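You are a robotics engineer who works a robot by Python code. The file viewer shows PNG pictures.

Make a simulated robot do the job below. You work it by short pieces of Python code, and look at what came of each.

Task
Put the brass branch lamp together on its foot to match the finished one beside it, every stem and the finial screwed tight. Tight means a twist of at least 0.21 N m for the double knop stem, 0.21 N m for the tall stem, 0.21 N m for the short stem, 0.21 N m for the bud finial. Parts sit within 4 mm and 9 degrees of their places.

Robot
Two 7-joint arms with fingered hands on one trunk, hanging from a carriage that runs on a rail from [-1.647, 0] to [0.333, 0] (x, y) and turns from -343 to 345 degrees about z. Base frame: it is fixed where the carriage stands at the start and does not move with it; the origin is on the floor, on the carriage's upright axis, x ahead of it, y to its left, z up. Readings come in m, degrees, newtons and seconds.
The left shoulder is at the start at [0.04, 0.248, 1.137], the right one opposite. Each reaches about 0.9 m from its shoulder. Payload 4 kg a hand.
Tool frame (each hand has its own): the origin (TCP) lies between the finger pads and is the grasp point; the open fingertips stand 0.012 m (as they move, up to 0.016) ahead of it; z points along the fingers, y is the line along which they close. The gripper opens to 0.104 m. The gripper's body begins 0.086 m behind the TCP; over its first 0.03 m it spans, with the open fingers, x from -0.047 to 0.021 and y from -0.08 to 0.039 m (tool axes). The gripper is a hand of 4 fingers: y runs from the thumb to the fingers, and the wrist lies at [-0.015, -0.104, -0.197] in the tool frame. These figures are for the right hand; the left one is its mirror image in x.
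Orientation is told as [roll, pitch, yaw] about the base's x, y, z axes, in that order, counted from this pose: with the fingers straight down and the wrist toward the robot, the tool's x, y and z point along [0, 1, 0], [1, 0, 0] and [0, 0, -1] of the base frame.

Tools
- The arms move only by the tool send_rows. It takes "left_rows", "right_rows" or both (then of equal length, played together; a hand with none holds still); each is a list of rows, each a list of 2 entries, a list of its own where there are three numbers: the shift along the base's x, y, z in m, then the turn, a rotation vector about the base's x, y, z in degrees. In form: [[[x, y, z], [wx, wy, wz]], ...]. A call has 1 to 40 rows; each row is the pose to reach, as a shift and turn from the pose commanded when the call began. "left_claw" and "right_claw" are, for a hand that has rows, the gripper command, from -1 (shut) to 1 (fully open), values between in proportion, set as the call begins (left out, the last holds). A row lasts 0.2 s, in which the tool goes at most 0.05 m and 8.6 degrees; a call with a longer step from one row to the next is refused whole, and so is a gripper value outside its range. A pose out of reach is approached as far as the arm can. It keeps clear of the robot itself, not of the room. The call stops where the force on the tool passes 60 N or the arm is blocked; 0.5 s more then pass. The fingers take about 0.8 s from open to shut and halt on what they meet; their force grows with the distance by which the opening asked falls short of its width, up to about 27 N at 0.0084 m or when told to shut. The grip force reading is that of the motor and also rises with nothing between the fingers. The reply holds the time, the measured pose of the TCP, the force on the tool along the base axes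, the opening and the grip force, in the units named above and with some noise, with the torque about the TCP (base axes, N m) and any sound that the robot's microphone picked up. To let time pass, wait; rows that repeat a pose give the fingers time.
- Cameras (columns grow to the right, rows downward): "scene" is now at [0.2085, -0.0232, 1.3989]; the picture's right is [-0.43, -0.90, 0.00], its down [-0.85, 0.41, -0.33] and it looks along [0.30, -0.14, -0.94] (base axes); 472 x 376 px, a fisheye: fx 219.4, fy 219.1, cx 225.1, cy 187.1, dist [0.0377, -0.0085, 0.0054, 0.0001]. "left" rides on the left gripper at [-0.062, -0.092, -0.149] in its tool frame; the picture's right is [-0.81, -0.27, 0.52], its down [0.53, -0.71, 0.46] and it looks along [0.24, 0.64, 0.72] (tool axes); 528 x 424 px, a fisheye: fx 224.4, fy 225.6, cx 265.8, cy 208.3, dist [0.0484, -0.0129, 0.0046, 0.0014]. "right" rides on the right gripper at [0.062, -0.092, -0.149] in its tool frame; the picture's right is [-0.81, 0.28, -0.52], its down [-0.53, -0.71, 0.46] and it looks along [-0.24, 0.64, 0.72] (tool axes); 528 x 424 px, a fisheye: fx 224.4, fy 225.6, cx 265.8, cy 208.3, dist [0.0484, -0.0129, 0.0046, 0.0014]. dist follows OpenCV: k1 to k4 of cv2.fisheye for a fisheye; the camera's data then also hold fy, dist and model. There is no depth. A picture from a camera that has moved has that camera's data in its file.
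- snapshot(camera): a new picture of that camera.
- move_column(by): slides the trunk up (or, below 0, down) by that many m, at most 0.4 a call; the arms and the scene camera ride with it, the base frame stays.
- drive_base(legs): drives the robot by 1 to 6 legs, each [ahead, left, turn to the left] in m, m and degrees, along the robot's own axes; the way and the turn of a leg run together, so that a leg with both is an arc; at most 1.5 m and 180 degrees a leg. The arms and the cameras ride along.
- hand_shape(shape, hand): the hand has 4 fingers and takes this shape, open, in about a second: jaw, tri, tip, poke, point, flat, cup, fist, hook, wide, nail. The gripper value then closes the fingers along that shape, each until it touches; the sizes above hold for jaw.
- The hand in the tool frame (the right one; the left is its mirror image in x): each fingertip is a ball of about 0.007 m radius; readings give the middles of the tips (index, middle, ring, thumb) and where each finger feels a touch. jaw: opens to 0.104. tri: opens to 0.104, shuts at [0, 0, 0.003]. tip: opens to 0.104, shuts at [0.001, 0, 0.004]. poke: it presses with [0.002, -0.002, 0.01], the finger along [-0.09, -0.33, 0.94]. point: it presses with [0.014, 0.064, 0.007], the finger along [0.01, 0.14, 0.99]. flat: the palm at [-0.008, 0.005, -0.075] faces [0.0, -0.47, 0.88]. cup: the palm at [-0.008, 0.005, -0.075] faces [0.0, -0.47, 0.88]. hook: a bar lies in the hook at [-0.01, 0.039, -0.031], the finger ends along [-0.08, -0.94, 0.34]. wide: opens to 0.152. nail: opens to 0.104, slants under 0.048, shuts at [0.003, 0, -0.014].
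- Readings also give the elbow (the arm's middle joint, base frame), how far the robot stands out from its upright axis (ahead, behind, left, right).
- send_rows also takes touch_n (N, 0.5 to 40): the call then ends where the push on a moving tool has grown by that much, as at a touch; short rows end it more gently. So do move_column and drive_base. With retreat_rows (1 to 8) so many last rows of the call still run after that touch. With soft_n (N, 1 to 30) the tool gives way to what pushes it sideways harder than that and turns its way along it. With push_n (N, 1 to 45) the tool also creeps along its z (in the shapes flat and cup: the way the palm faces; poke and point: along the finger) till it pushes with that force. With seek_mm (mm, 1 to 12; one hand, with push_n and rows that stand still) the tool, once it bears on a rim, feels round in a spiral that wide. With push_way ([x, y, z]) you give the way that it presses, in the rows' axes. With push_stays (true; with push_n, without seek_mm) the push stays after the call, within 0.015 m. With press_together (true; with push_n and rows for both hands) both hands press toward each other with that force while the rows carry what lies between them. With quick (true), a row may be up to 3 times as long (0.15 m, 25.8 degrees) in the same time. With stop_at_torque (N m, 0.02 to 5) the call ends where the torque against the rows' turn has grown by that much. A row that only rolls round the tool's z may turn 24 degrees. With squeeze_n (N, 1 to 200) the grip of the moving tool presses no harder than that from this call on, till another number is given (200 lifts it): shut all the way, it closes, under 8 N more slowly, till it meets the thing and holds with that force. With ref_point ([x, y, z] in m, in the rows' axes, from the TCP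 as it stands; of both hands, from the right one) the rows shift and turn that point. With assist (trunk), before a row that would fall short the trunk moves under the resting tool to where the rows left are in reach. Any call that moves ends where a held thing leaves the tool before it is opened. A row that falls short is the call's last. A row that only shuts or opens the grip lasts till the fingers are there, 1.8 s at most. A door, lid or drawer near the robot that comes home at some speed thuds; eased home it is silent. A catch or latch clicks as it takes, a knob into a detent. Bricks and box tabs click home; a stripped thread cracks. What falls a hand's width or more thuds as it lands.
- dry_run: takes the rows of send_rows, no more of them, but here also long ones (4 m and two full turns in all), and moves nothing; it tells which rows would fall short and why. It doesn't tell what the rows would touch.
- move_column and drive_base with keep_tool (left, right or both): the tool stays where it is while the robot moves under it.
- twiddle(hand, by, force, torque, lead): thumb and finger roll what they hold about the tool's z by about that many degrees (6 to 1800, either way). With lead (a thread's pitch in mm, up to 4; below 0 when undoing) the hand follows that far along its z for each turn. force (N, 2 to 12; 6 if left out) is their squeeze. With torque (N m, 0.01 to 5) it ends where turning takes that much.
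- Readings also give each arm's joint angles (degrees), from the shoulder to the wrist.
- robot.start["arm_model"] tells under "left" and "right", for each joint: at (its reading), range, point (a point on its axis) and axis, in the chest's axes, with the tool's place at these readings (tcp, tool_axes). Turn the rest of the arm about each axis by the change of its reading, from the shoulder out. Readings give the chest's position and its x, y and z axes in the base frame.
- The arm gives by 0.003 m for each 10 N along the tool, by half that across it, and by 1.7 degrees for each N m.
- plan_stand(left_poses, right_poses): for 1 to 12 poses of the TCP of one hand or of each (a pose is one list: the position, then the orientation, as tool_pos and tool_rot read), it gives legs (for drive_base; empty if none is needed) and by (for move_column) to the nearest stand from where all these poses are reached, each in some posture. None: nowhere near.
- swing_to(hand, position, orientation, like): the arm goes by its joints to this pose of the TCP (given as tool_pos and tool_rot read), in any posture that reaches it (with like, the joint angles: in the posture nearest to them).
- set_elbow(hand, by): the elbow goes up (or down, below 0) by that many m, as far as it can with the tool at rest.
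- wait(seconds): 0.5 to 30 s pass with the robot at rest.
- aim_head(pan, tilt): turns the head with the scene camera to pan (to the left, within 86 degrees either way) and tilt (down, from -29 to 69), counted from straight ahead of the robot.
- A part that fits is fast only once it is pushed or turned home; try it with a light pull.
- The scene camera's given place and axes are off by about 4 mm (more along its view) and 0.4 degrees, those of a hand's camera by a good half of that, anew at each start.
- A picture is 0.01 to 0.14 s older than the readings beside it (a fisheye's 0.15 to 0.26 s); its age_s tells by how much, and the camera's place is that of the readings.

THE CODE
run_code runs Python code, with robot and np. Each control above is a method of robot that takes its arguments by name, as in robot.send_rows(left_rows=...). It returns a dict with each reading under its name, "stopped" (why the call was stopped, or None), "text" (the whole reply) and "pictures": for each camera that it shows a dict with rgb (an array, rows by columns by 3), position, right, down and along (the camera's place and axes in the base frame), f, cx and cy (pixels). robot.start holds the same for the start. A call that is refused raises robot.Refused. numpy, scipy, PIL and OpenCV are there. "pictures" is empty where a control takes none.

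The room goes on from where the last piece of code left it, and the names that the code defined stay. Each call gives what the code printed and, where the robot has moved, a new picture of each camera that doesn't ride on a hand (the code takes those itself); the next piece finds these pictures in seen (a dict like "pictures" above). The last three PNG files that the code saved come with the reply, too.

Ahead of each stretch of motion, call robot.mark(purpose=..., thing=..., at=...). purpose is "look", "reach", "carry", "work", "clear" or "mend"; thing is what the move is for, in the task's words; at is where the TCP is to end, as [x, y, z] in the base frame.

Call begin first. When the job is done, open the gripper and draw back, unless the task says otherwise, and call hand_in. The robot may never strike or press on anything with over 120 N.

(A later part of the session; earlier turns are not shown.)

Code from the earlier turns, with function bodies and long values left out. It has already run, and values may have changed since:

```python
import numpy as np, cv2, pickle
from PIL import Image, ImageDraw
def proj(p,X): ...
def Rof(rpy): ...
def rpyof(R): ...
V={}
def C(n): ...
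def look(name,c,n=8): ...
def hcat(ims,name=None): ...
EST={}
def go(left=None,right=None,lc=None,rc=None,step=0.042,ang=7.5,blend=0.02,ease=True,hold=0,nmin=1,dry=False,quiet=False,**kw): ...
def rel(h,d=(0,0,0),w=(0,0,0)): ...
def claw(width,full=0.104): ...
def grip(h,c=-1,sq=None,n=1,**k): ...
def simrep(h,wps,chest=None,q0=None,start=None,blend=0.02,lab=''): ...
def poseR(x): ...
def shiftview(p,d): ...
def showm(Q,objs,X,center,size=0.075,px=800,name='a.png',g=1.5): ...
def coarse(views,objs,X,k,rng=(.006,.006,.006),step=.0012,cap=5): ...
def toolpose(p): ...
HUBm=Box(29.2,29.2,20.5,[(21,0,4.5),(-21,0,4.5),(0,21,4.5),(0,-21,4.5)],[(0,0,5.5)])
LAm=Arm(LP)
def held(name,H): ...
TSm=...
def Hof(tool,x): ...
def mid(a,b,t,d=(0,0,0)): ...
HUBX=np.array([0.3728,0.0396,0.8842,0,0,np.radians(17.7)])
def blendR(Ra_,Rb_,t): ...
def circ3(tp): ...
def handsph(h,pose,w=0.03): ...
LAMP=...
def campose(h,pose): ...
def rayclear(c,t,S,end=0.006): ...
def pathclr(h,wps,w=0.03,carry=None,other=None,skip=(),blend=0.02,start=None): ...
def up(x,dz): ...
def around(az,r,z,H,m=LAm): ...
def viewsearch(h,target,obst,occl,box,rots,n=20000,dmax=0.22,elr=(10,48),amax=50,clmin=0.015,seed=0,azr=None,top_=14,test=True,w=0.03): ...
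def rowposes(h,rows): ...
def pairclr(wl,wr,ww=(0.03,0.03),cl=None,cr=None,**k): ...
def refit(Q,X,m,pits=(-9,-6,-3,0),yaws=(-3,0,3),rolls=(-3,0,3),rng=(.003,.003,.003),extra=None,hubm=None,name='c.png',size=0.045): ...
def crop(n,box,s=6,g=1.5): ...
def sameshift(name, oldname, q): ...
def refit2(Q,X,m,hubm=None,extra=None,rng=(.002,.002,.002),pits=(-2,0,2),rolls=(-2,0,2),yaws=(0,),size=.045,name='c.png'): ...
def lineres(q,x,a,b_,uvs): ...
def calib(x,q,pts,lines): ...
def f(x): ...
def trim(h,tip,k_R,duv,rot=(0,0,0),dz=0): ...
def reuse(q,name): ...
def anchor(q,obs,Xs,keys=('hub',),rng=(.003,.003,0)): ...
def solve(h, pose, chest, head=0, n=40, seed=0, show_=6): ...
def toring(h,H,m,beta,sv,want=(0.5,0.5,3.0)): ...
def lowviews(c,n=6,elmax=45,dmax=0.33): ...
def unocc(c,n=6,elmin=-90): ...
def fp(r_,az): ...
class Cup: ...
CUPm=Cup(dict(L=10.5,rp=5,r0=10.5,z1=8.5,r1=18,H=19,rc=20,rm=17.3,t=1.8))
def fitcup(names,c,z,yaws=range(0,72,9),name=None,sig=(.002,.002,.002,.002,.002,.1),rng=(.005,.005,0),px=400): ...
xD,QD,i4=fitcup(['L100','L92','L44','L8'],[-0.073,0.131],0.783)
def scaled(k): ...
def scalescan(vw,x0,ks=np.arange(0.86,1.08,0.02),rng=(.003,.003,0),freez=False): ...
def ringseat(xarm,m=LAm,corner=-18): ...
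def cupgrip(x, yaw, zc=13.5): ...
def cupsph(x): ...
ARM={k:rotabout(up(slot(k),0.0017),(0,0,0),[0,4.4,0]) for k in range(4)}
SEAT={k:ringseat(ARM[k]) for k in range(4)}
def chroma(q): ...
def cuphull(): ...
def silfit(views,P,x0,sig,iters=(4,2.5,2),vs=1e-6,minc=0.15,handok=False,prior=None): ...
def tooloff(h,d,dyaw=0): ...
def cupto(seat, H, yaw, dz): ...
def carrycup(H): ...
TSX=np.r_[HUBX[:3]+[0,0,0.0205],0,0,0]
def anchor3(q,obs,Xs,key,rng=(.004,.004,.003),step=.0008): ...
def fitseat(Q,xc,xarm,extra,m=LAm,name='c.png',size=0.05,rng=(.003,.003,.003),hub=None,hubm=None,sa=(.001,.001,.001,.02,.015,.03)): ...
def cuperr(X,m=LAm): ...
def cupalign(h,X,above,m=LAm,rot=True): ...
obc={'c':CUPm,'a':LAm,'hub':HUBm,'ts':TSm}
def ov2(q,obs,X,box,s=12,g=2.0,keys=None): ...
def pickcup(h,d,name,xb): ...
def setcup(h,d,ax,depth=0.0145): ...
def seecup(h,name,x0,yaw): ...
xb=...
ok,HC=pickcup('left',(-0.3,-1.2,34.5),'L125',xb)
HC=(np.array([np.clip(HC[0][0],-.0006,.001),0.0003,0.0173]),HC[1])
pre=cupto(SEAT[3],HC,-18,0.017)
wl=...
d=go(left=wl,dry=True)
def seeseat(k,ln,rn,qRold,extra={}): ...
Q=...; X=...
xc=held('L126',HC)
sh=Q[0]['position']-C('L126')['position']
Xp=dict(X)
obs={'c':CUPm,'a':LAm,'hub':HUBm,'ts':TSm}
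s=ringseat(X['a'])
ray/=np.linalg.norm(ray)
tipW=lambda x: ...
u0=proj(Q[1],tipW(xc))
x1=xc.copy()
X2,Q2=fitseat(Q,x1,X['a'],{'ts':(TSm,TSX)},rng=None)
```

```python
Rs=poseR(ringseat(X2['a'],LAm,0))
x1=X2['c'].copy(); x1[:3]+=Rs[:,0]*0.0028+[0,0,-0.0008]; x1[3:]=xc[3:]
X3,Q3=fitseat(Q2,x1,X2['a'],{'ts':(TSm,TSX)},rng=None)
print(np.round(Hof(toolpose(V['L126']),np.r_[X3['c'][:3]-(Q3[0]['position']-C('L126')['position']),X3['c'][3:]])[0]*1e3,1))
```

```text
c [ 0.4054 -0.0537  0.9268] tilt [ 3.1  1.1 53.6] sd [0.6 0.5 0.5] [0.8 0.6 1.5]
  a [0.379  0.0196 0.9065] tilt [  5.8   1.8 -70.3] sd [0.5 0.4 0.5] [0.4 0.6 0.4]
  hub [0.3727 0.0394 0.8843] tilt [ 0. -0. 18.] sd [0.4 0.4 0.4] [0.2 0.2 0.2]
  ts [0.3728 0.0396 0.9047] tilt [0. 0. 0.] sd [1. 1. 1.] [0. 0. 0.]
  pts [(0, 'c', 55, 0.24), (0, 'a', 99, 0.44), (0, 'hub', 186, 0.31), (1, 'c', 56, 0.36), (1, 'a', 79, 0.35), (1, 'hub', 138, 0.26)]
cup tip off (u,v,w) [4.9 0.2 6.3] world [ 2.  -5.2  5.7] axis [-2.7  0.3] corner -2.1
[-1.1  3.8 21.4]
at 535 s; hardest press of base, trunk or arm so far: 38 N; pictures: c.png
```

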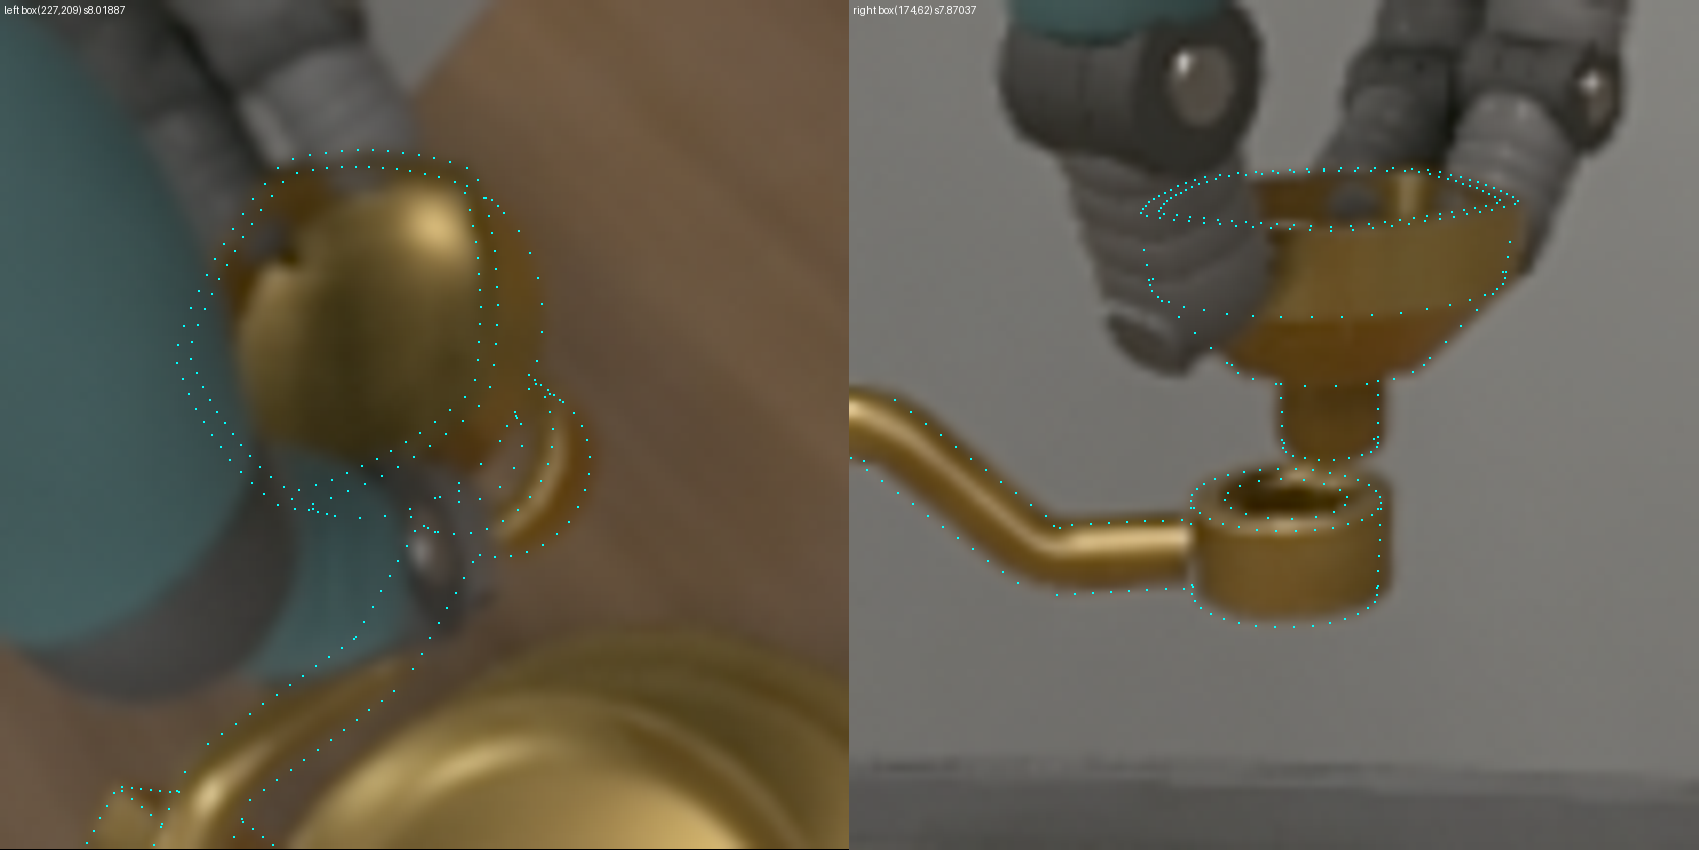

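```python
X,Q=X3,Q3
t,xcp=cupalign('left',X,0.0022)
t=(t[0]+Rs[:,0]*0.0003,t[1]); xcp[:3]+=Rs[:,0]*0.0003
robot.mark(purpose='carry',thing='third cup to the right long arm',at=[float(v) for v in t[0]])
go(left=[t],hold=2)
look('L127','left'); look('R127','right')
qL=sameshift('L127','L126',Q[0]); qR=reuse(Q[1],'R127')
X4,Q4=fitseat([qL,qR],xcp,X['a'],{'ts':(TSm,TSX)},rng=None)
```

```text
cup tip off (u,v,w) [4.9 0.2 6.3] world [ 2.  -5.2  5.7] axis [-2.7  0.3] corner -2.1
t 536.3 stopped: None chest [-0.2081, -0.0001, 1.4614]
  left [0.4001, -0.0467, 0.9451] [5.8, 4.1, -17.8] F [-0.8, 0.0, -0.4] T [-0.02, -0.01, 0.01] w 0.0311 g 8.9 tri q [40.1, -2.8, -55.9, 52.9, 8.7, -55.3, 33.2] elb [0.0557, 0.2066, 1.2273]
  > left_mean force: [-0.04, 0.11, -0.83]
  > left_touch: [[-0.0076, 0.0193, 0.0038], [0.0057, 0.0195, 0.0037], -, [-0.0009, -0.0176, 0.0033]]
  > left joints allow a turn about the tool's z of: [50.0, -40.0]
  c [ 0.405  -0.0498  0.9224] tilt [ 4.3  1.7 53.1] sd [0.6 0.5 0.5] [0.6 0.6 1.5]
  a [0.3799 0.0206 0.9065] tilt [  6.4   2.1 -70.6] sd [0.5 0.4 0.5] [0.4 0.7 0.4]
  hub [0.3722 0.0392 0.8844] tilt [ 0.1  0.  18. ] sd [0.4 0.4 0.4] [0.2 0.2 0.2]
  ts [0.3728 0.0396 0.9047] tilt [0. 0. 0.] sd [1. 1. 1.] [0. 0. 0.]
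  pts [(0, 'c', 44, 0.34), (0, 'a', 78, 0.3), (0, 'hub', 160, 0.43), (1, 'c', 71, 0.45), (1, 'a', 79, 0.38), (1, 'hub', 142, 0.24)]
cup tip off (u,v,w) [1.9 0.3 2.4] world [ 1.  -2.   2.1] axis [-2.1  0.4] corner -2.3
at 536 s; hardest press of base, trunk or arm so far: 38 N; pictures: scene, c.png
```

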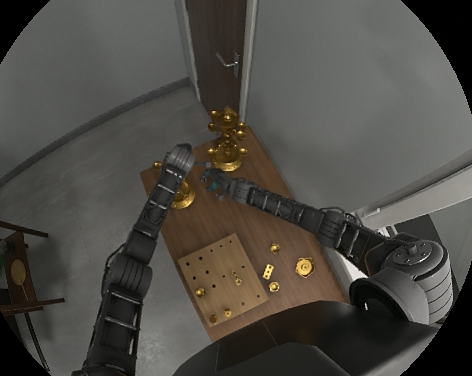

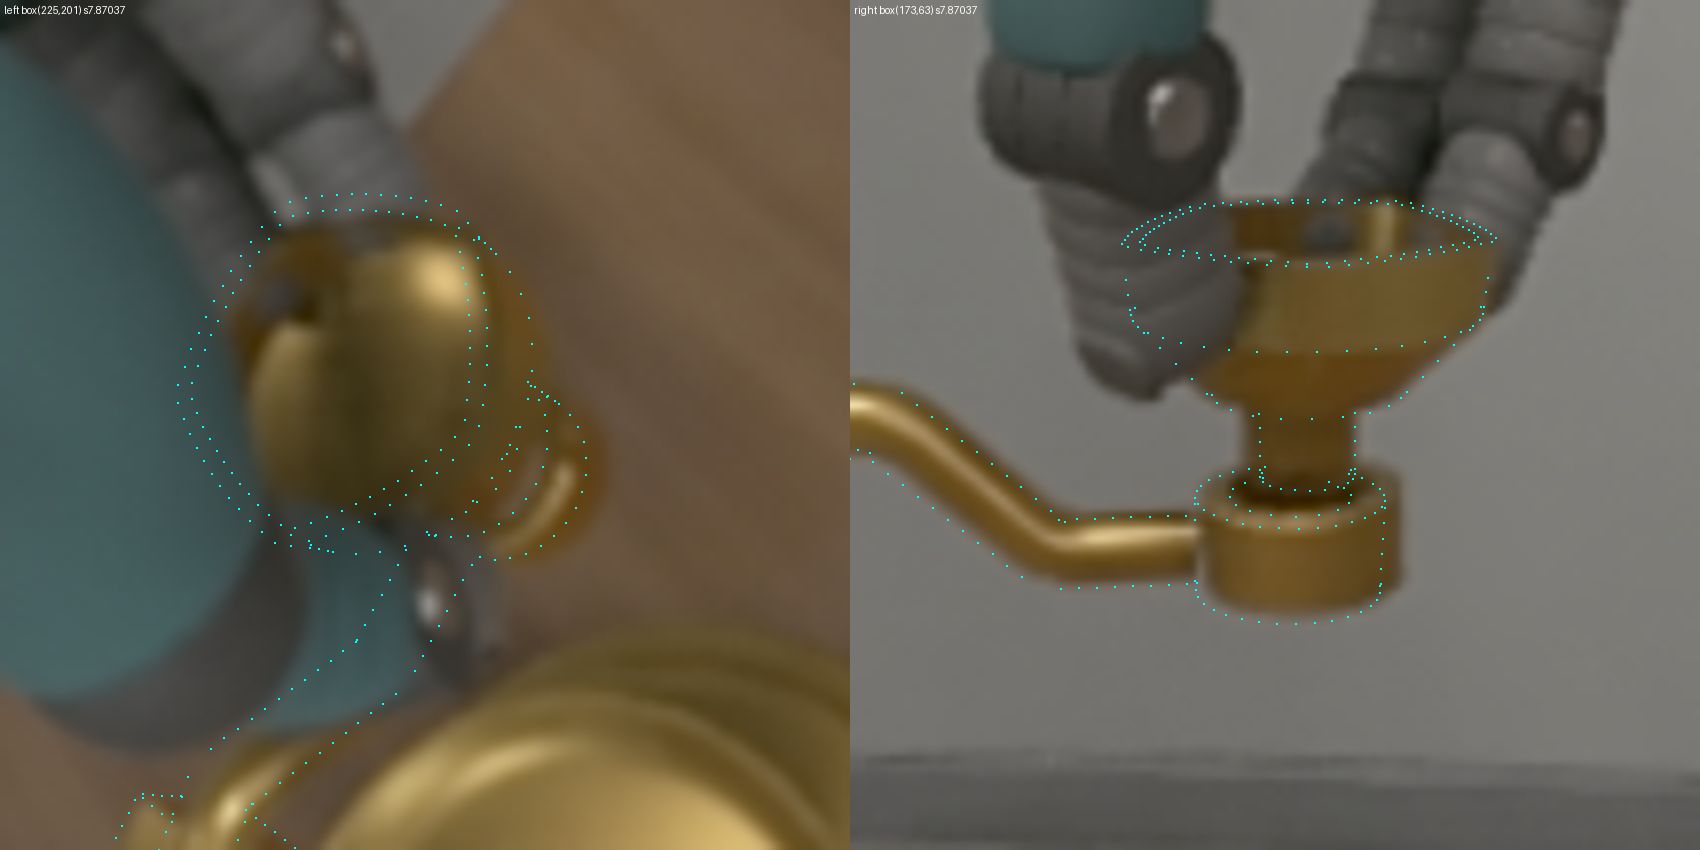

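```python
ax=poseR(ringseat(X['a'],LAm,0))[:,2]; print(ax)
r=go(left=[rel('left',-ax*0.0145)],step=0.0017,ease=False,touch_n=1.5); print(0.9451-r['left_tool_pos'][2])
look('R128','right'); look('L128','left')
hcat([crop('R128',(173,63,281,171),7),crop('L128',(225,201,333,309),7)],'c.png')
```

```text
[ 0.0306 -0.1013  0.9944]
t 538.5 stopped: stopped in row 8 (left hand): the force on the tool changed by as much as was asked; the commanded pose now lies on the row's line, as far along as the tool got chest [-0.208, -0.0, 1.4621]
  left [0.3978, -0.0466, 0.9329] [5.7, 4.0, -17.8] F [-0.4, 0.1, 0.3] T [0.0, -0.01, -0.01] w 0.0312 g 8.5 tri q [43.6, -1.4, -64.2, 50.3, 14.0, -52.5, 38.0] elb [0.0666, 0.2116, 1.2352]
  > left_touch: [[-0.0093, 0.0192, 0.0038], [0.0072, 0.018, 0.0028], -, [-0.0014, -0.0175, 0.0033]]
  > left joints allow a turn about the tool's z of: [50.0, -40.0]
  > stopped in row 8 (left hand): the force on the tool changed by as much as was asked; the commanded pose now lies on the row's line, as far along as the tool got
0.0122000000000001
at 539 s; hardest press of base, trunk or arm so far: 38 N; pictures: scene, c.png
```

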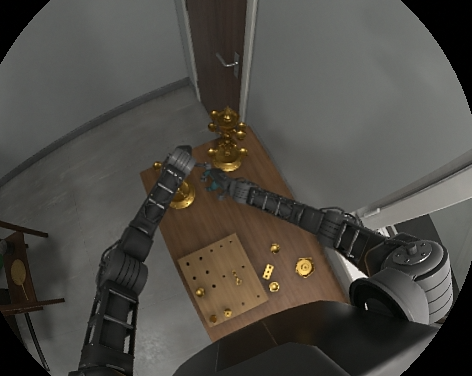

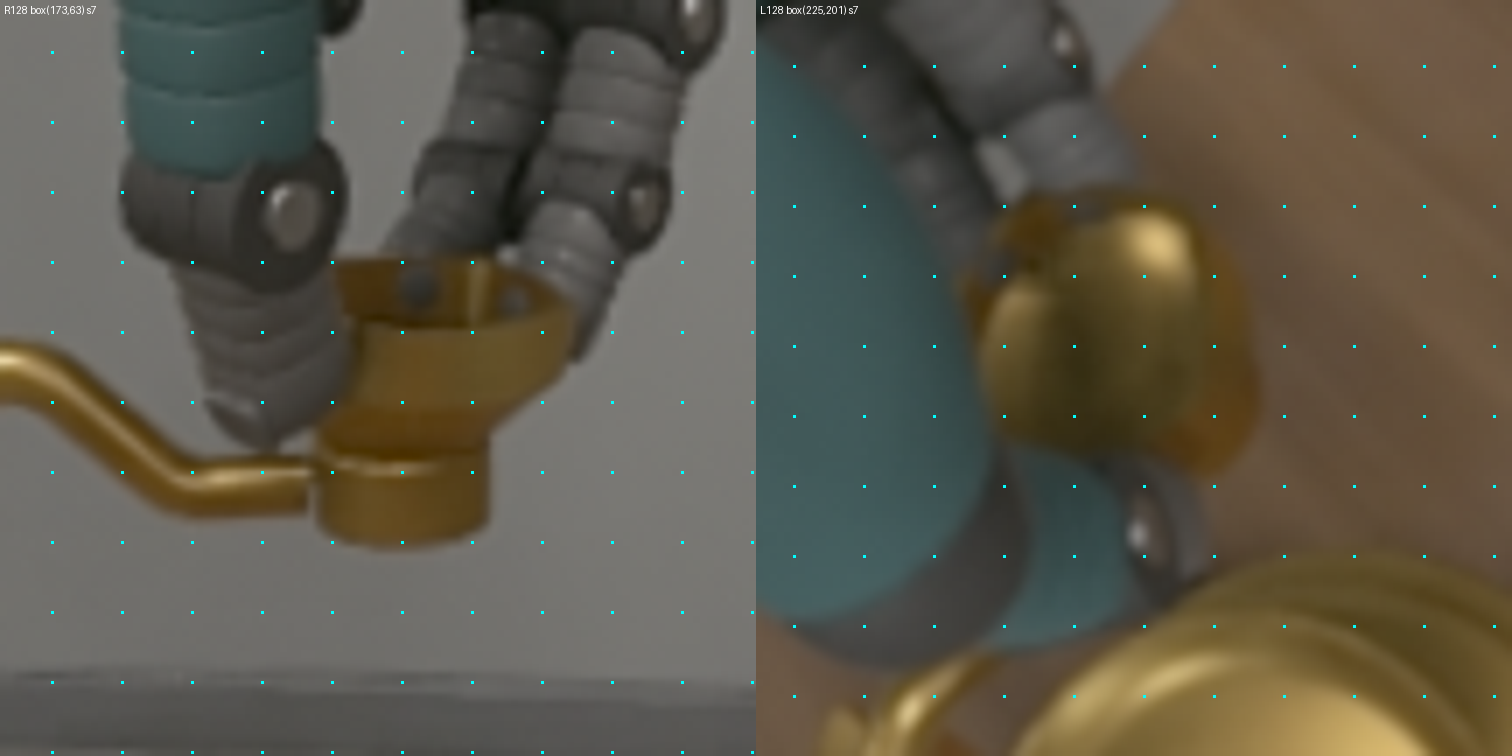

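```python
SEAT[3]=ringseat(X['a']); ARM[3]=X['a']; LAMP['c3']=cupsph(SEAT[3])
print(xD)
gD=cupgrip(xD,-55); print(gD[0],rpyof(gD[1]))
p0,R0=EST['left']
w1=(p0+ax*0.035,R0); preD=(gD[0]+[0,0,0.035],gD[1])
w2=mid(w1,preD,0.3); w2=(np.array([0.27,-0.02,0.99]),w2[1])
wl=[w1,w2,(preD[0]+[0.02,0,0.04],preD[1]),preD]
RH=handsph('right',EST['right'],0.023)
pathclr('left',wl,0.045,other=RH,skip=('c3',))
go(left=wl,dry=True)
```

```text
[-0.0705  0.1304  0.7831  0.0001  0.0001  0.3   ]
[-0.0708  0.1307  0.8001] [  0.       0.0068 -54.8091]
left hand-lamp/fin/zmin[/load-lamp/zmin][/other] [0.014 0.052 0.824 0.045] at [0.   0.   0.99 0.4 ]
16 rows: every row is in reach
left fingertips at the last pose, as now bent (base frame): [[-0.063, 0.107, 0.832], [-0.049, 0.117, 0.833], [-0.052, 0.149, 0.901], [-0.083, 0.15, 0.833]]
at 543 s; hardest press of base, trunk or arm so far: 38 N; pictures: scene
```

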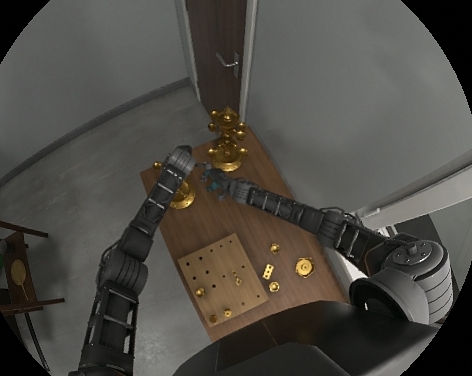

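```python
robot.mark(purpose='clear',thing='third cup',at=[float(v) for v in w1[0]])
grip('left',claw(0.046),n=2)
robot.mark(purpose='reach',thing='fourth cup',at=[float(v) for v in gD[0]])
go(left=wl,hold=2)
xb=seecup('left','L129',xD,17)
look('R129','right')
hcat([Image.open('c.png'),crop('R129',(173,63,281,171),5)],'b.png')
```

```text
t 543.8 stopped: None chest [-0.208, -0.0001, 1.4621]
  left [0.3978, -0.0466, 0.9328] [5.8, 4.1, -17.8] F [0.2, -0.8, -0.3] T [-0.02, 0.0, 0.0] w 0.0464 g 0.0 tri q [43.6, -1.5, -64.3, 50.3, 14.0, -52.5, 38.0] elb [0.0666, 0.2116, 1.2352]
  > left_mean force: [-0.26, 0.04, 0.38]
  > left joints allow a turn about the tool's z of: [50.0, -40.0]
  tips [[-0.0091, 0.0311, 0.004], [0.0086, 0.03, 0.0028], [0.0251, -0.0073, -0.0558], [-0.0001, -0.0306, 0.0025]]
t 547.6 stopped: None chest [-0.208, -0.0, 1.4616]
  left [-0.0695, 0.1316, 0.8347] [0.1, 0.0, -54.5] F [-0.1, -1.0, 0.6] T [0.01, -0.01, 0.02] w 0.0465 g 0.0 tri q [-6.7, 54.6, -74.7, 111.2, -26.2, -25.8, 49.1] elb [-0.1795, 0.4971, 1.2519]
  > left_mean force: [0.12, -0.16, -0.12]
  > left joints allow a turn about the tool's z of: [60.0, -150.0]
  a [-0.0722  0.1316  0.783 ] tilt [-0.   0.  17.8] sd [1.5 1.4 0.3] [0.1 0.1 1.6]
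  pts [(0, 'a', 93, 0.43)]
sil [-0.0727  0.1313  0.7821] [-0.   0.  20.3] n [99] bias px -0.59 rms 0.27
[-2.5 -0.  53.4] 17.83610975453475
[-3.2 -0.1 53.4] 20.31844481822273
at 548 s; hardest press of base, trunk or arm so far: 38 N; pictures: scene, c.png, b.png
```

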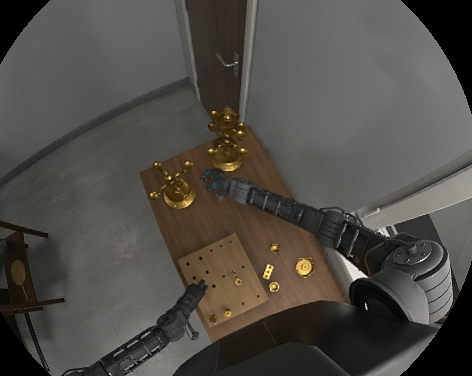

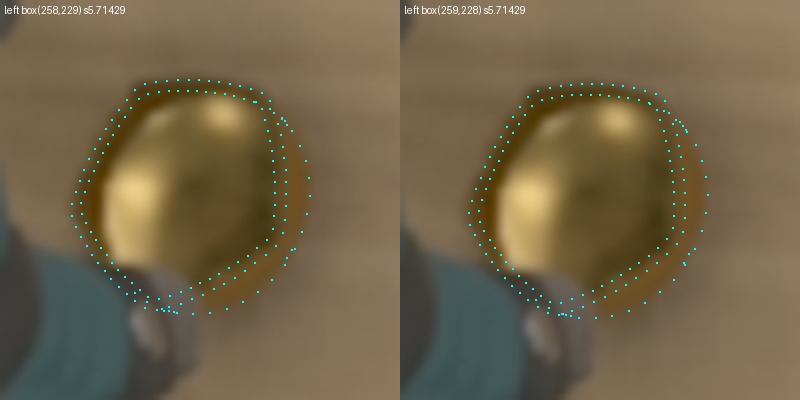

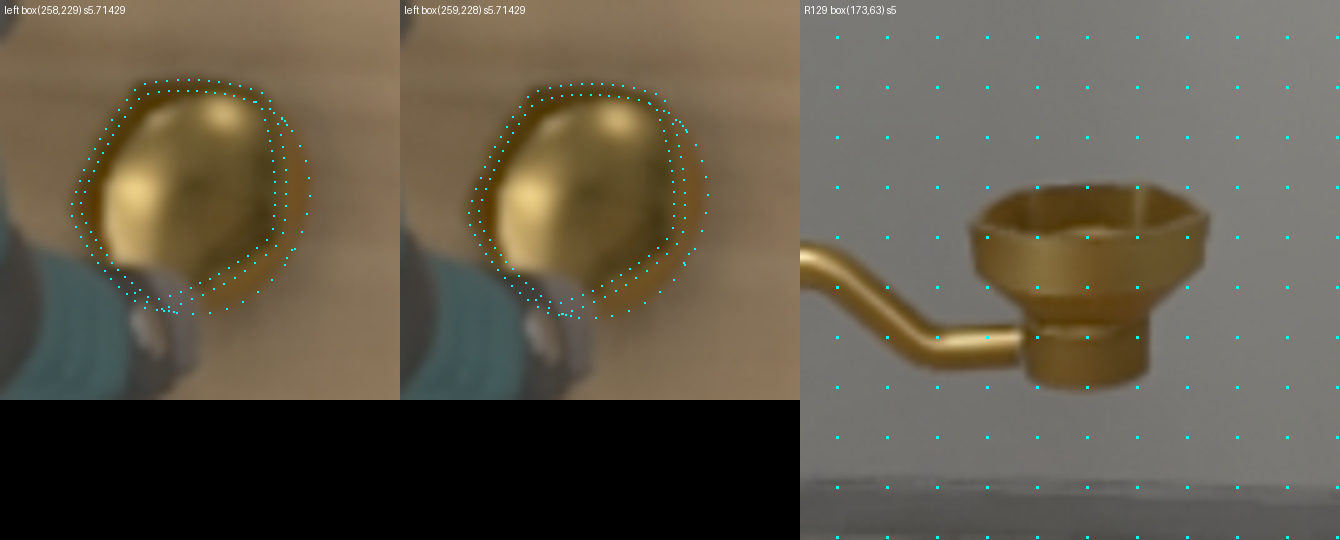

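```python
ok,HD=pickcup('left',(-2.6,-0.4,34.5),'L130',xb); print(ok,HD[0])
```

```text
t 550.6 stopped: None chest [-0.208, -0.0001, 1.4616]
  left [-0.0722, 0.1305, 0.8009] [0.2, 0.1, -54.5] F [-0.4, 0.0, -0.7] T [0.0, 0.05, -0.01] w 0.0337 g 6.1 tri q [-8.2, 50.1, -72.9, 103.5, -29.3, -22.1, 50.5] elb [-0.1861, 0.4764, 1.2348]
  > left_mean force: [-0.27, 0.18, 0.14]
  > left_touch: [[-0.0067, 0.0171, 0.0045], [0.0064, 0.0181, 0.0037], -, [-0.0019, -0.0182, 0.0033]]
  > left joints allow a turn about the tool's z of: [60.0, -140.0]
  tips [[-0.0087, 0.0218, 0.0049], [0.0086, 0.0223, 0.0038], [0.0256, -0.0055, -0.0637], [-0.0002, -0.025, 0.0032]]
[ 0.6 -0.7] 24.3
sil [-0.0719  0.1309  0.7821] [-0.   0.  17.6] n [43] bias px -0.19 rms 0.24
[-1.1 -0.3 18.1]
True [-0.0002  0.0008  0.0173]
at 551 s; hardest press of base, trunk or arm so far: 38 N; pictures: scene
```

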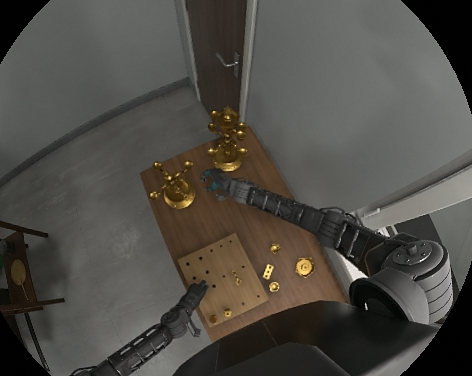

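```python
HC=HD
tD=cupto(SEAT[2],HC,-36,0.017); print(tD[0],rpyof(tD[1]))
p0,R0=EST['left']
w1=(p0+[0,0,0.03],R0); w2=(np.array([0.10,0.09,0.95]),blendR(R0,tD[1],0.5)); w3=(tD[0]+[-0.02,0.003,0.022],tD[1])
wl=[w1,w2,w3,tD]
pathclr('left',wl,0.034,carry=carrycup(HC),other=RH)
c,a=campose('right',EST['right']); d=SEAT[2][:3]-c; print(np.linalg.norm(d),np.degrees(np.arccos(d@a/np.linalg.norm(d))),np.degrees(np.arctan2(d[1],d[0])),proj(Q[1],SEAT[2][:3]), rayclear(c,SEAT[2][:3],handsph('left',tD,0.034)))
go(left=wl,dry=True)
crop('R129',(0,0,280,240),3).save('b.png')
```

```text
[0.2817 0.0113 0.9473] [  3.68    -2.4129 -36.6206]
left hand-lamp/fin/zmin[/load-lamp/zmin][/other] [0.025 0.133 0.79  0.002 0.773 0.07 ] at [0.99 0.99 0.   0.99 0.   0.86]
0.14313265449124127 44.777899800133646 58.72726168397813 [ 87.8035 204.2247] 0.02317949978551628
12 rows: every row is in reach
left fingertips at the last pose, as now bent (base frame): [[0.295, -0.01, 0.944], [0.306, 0.005, 0.945], [0.288, 0.033, 1.013], [0.263, 0.026, 0.944]]
at 551 s; hardest press of base, trunk or arm so far: 38 N; pictures: scene, b.png
```

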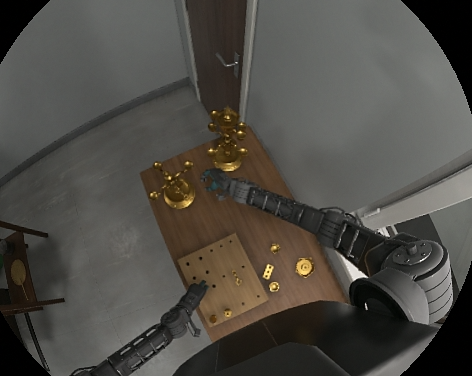

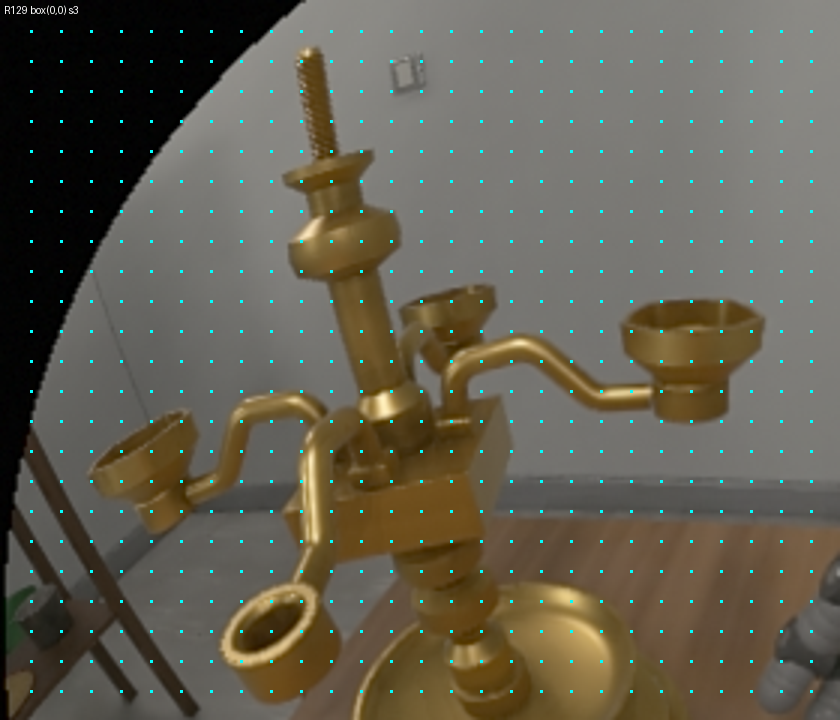

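```python
wl[0]=(p0+[0,0,0.04],R0)
robot.mark(purpose='carry',thing='fourth cup to the near long arm',at=[float(v) for v in tD[0]])
r=go(left=wl,hold=2,lc=-1,squeeze_n=9,step=0.036)
qRold=Q[1]
X,Q=seeseat(2,'L131','R131',qRold)
```

```text
t 554.1 stopped: None chest [-0.2081, -0.0, 1.4622]
  left [0.2826, 0.0108, 0.9464] [3.6, -2.5, -37.0] F [0.2, 0.1, -0.6] T [-0.01, 0.01, -0.04] w 0.0322 g 9.1 tri q [32.0, 27.2, -69.6, 92.8, 16.1, -48.1, 32.5] elb [0.0053, 0.3691, 1.2136]
  > left_mean force: [0.51, -0.31, -0.8]
  > left_touch: [[-0.0071, 0.0173, 0.004], [0.006, 0.0182, 0.0036], -, [-0.0021, -0.0189, 0.0032]]
  > left joints allow a turn about the tool's z of: [180.0, -100.0]
[ 0.006 -0.006  0.   ]
  c [0.2868 0.0049 0.9267] tilt [ 1.6 -4.9 37.2] sd [0.5 0.5 0.4] [0.3 0.3 1.1]
  a [0.351  0.0321 0.9057] tilt [   1.4   -4.4 -161.7] sd [0.5 0.5 0.5] [0.7 0.3 0.3]
  hub [0.3728 0.0395 0.8841] tilt [-0. -0. 18.] sd [0.4 0.4 0.4] [0.2 0.2 0.3]
  ts [0.3728 0.0396 0.9047] tilt [0. 0. 0.] sd [1. 1. 1.] [0. 0. 0.]
  pts [(0, 'c', 54, 0.31), (0, 'a', 35, 0.41), (0, 'hub', 8, 0.12), (1, 'c', 110, 0.3), (1, 'a', 84, 0.36), (1, 'hub', 95, 0.18)]
cup tip off (u,v,w) [-3.3  5.7  4.4] world [ 4.6 -4.5  4.6] axis [ 0.6 -0. ] corner 0.9
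at 554 s; hardest press of base, trunk or arm so far: 38 N; pictures: scene, c.png
```

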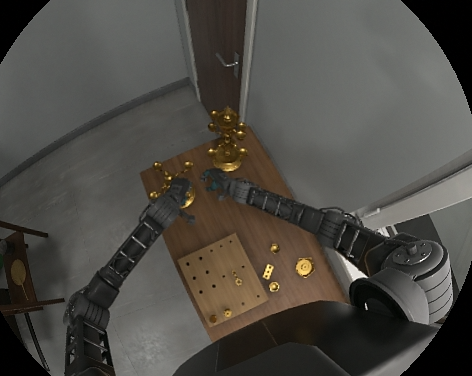

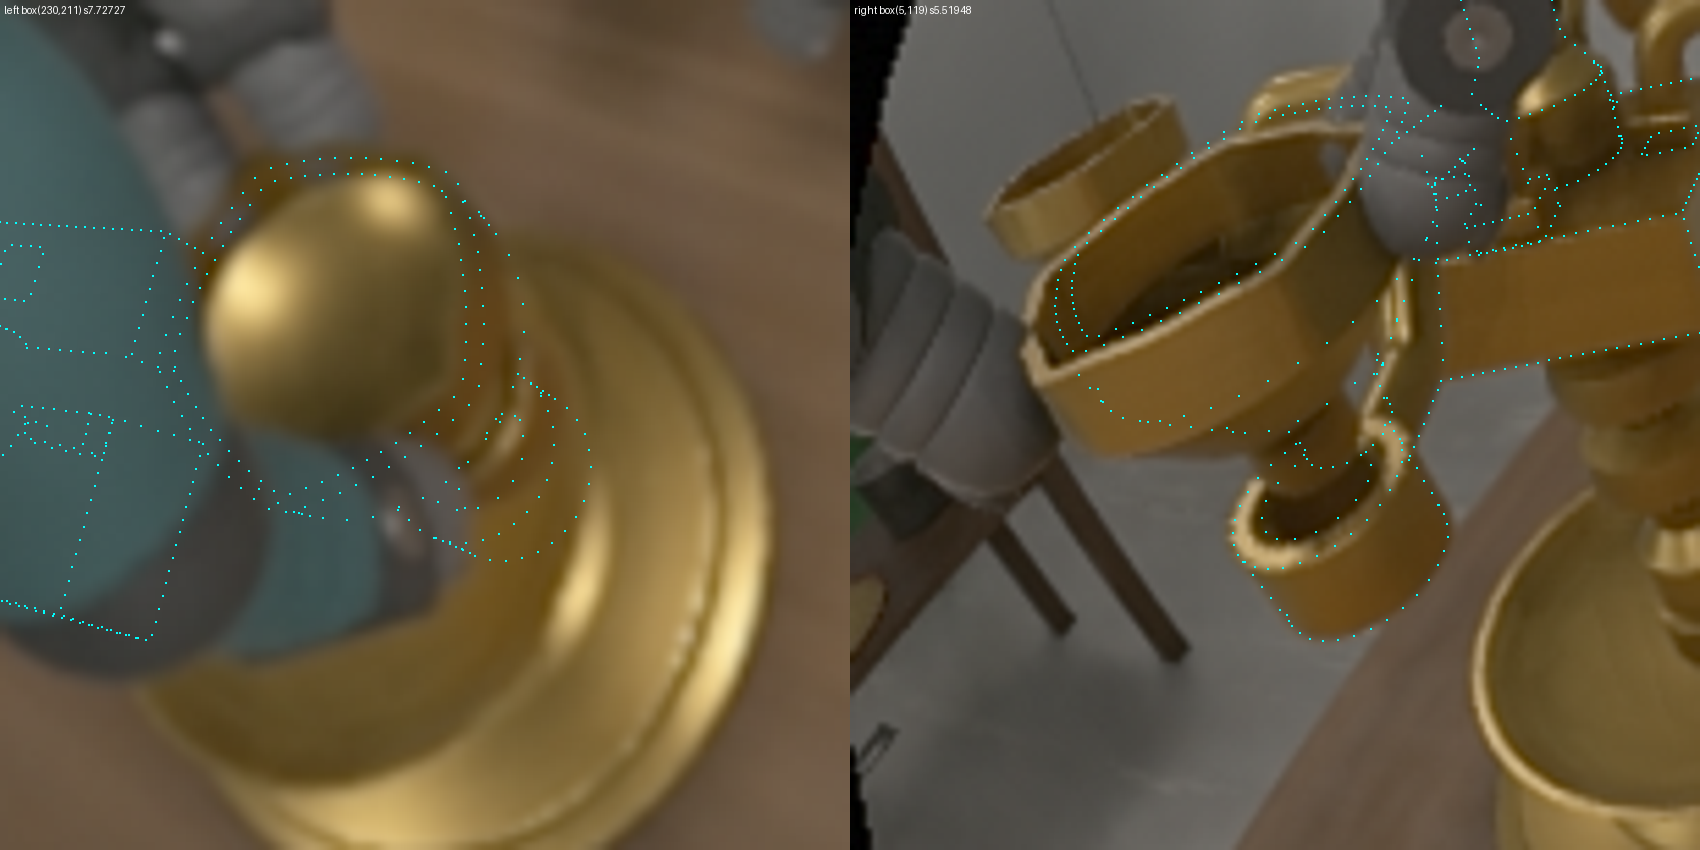

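```python
qL=C('L131'); qR=reuse(qRold,'R131'); xc=held('L131',HC)
Xc={'c':xc,'a':X['a'],'hub':HUBX,'ts':TSX}
Xc=coarse([qR],obc,Xc,'c',rng=(.004,.004,.004),step=.0008); print(np.round((Xc['c']-xc)[:3]*1e3,1))
qL=shiftview(qL,np.r_[(Xc['c']-xc)[:3],0,0,0])
X,Q=fitseat([qL,qR],Xc['c'],X['a'],{'ts':(TSm,TSX)},rng=None)
print(Q[0]['position']-C('L131')['position'])
```

```text
[ 0. -4. -4.]
  c [0.283  0.0065 0.926 ] tilt [ 1.6 -4.1 35.4] sd [0.5 0.5 0.4] [0.3 0.3 1. ]
  a [0.3507 0.0321 0.906 ] tilt [   1.3   -3.9 -160.7] sd [0.5 0.5 0.5] [0.7 0.4 0.3]
  hub [0.3727 0.0397 0.8841] tilt [-0.  -0.  18.1] sd [0.4 0.4 0.4] [0.2 0.2 0.3]
  ts [0.3728 0.0396 0.9047] tilt [0. 0. 0.] sd [1. 1. 1.] [0. 0. 0.]
  pts [(0, 'c', 38, 0.29), (0, 'a', 25, 0.41), (0, 'hub', 8, 0.3), (1, 'c', 136, 0.34), (1, 'a', 87, 0.27), (1, 'hub', 96, 0.18)]
cup tip off (u,v,w) [-0.2  1.8  2.9] world [ 0.6 -1.7  2.9] axis [0.3 0.2] corner -1.9
[ 0.0003 -0.0049 -0.0038]
at 554 s; hardest press of base, trunk or arm so far: 38 N; pictures: c.png
```

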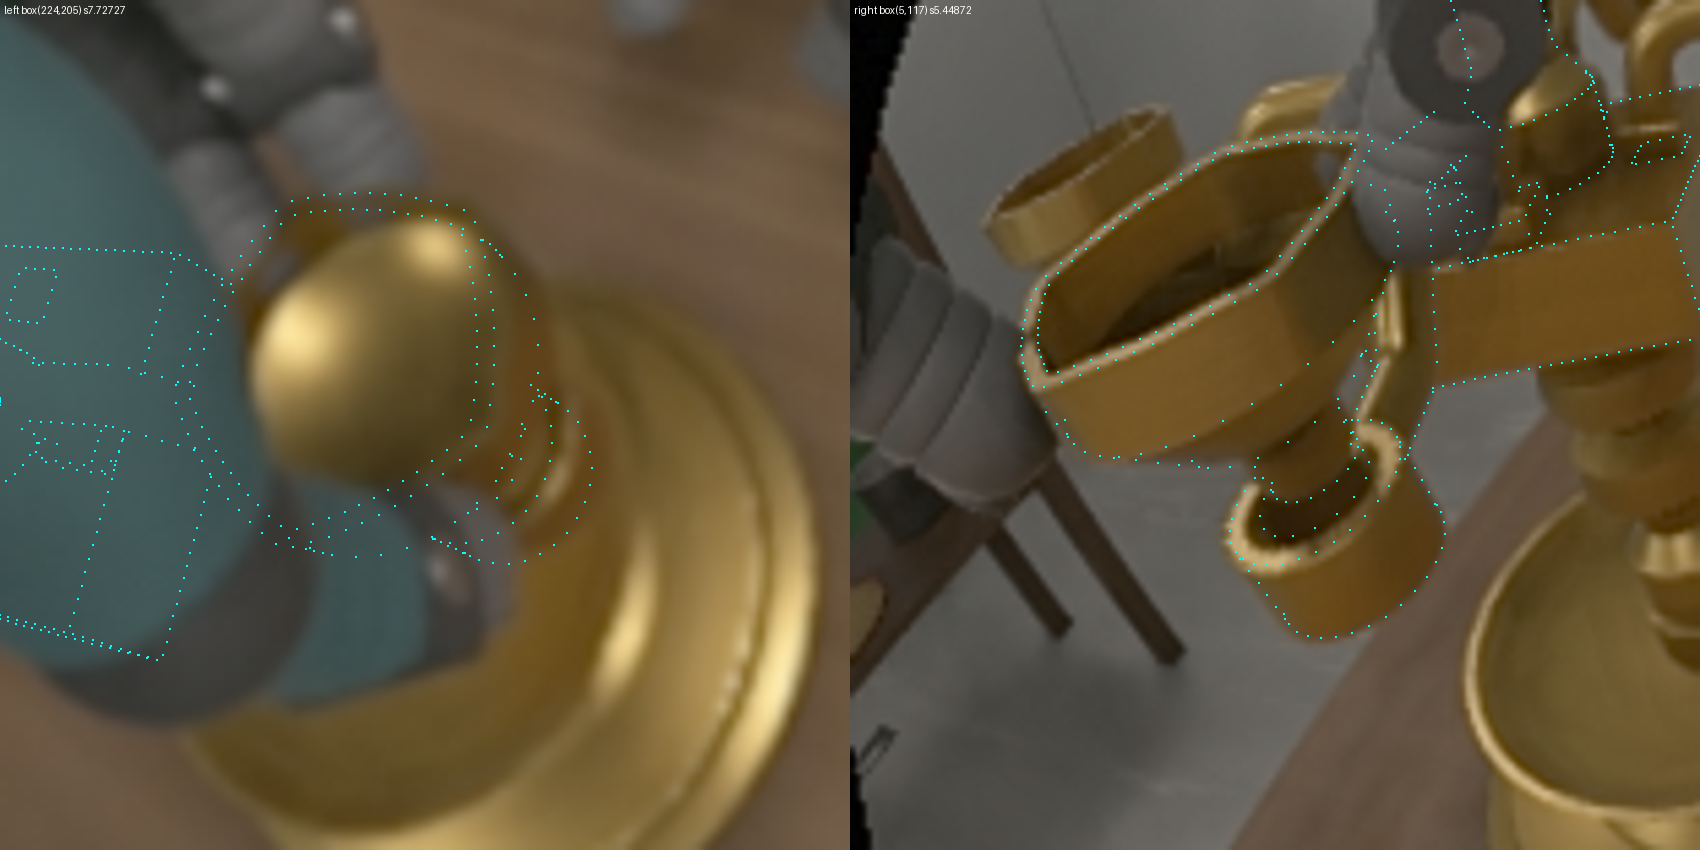

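```python
tip,s,Rs,Rc=cuperr(X); d=s[:3]+Rs[:,2]*0.0022-tip; ax=Rs[:,2]; print(d)
robot.mark(purpose='carry',thing='fourth cup to the near long arm',at=[float(v) for v in EST['left'][0]+d-ax*0.012])
setcup('left',d,ax)
look('R132','right'); crop('R132',(5,117,161,273),5).save('c.png')
```

```text
cup tip off (u,v,w) [-0.2  1.8  2.9] world [ 0.6 -1.7  2.9] axis [0.3 0.2] corner -1.9
[-0.0007  0.0016 -0.0007]
t 556.8 stopped: None chest [-0.2081, -0.0001, 1.4622]
  left [0.2828, 0.0126, 0.9333] [3.6, -2.5, -37.0] F [-0.2, -0.1, -1.2] T [-0.02, 0.02, -0.01] w 0.0324 g 8.9 tri q [31.2, 26.6, -69.7, 90.6, 15.3, -46.1, 32.4] elb [0.0007, 0.3657, 1.2123]
  > left_touch: [[-0.0065, 0.0172, 0.0039], [0.0059, 0.018, 0.0038], -, [-0.0026, -0.0189, 0.003]]
  > left joints allow a turn about the tool's z of: [140.0, -90.0]
sank 0.013693585348248938
at 557 s; hardest press of base, trunk or arm so far: 38 N; pictures: scene, c.png
```

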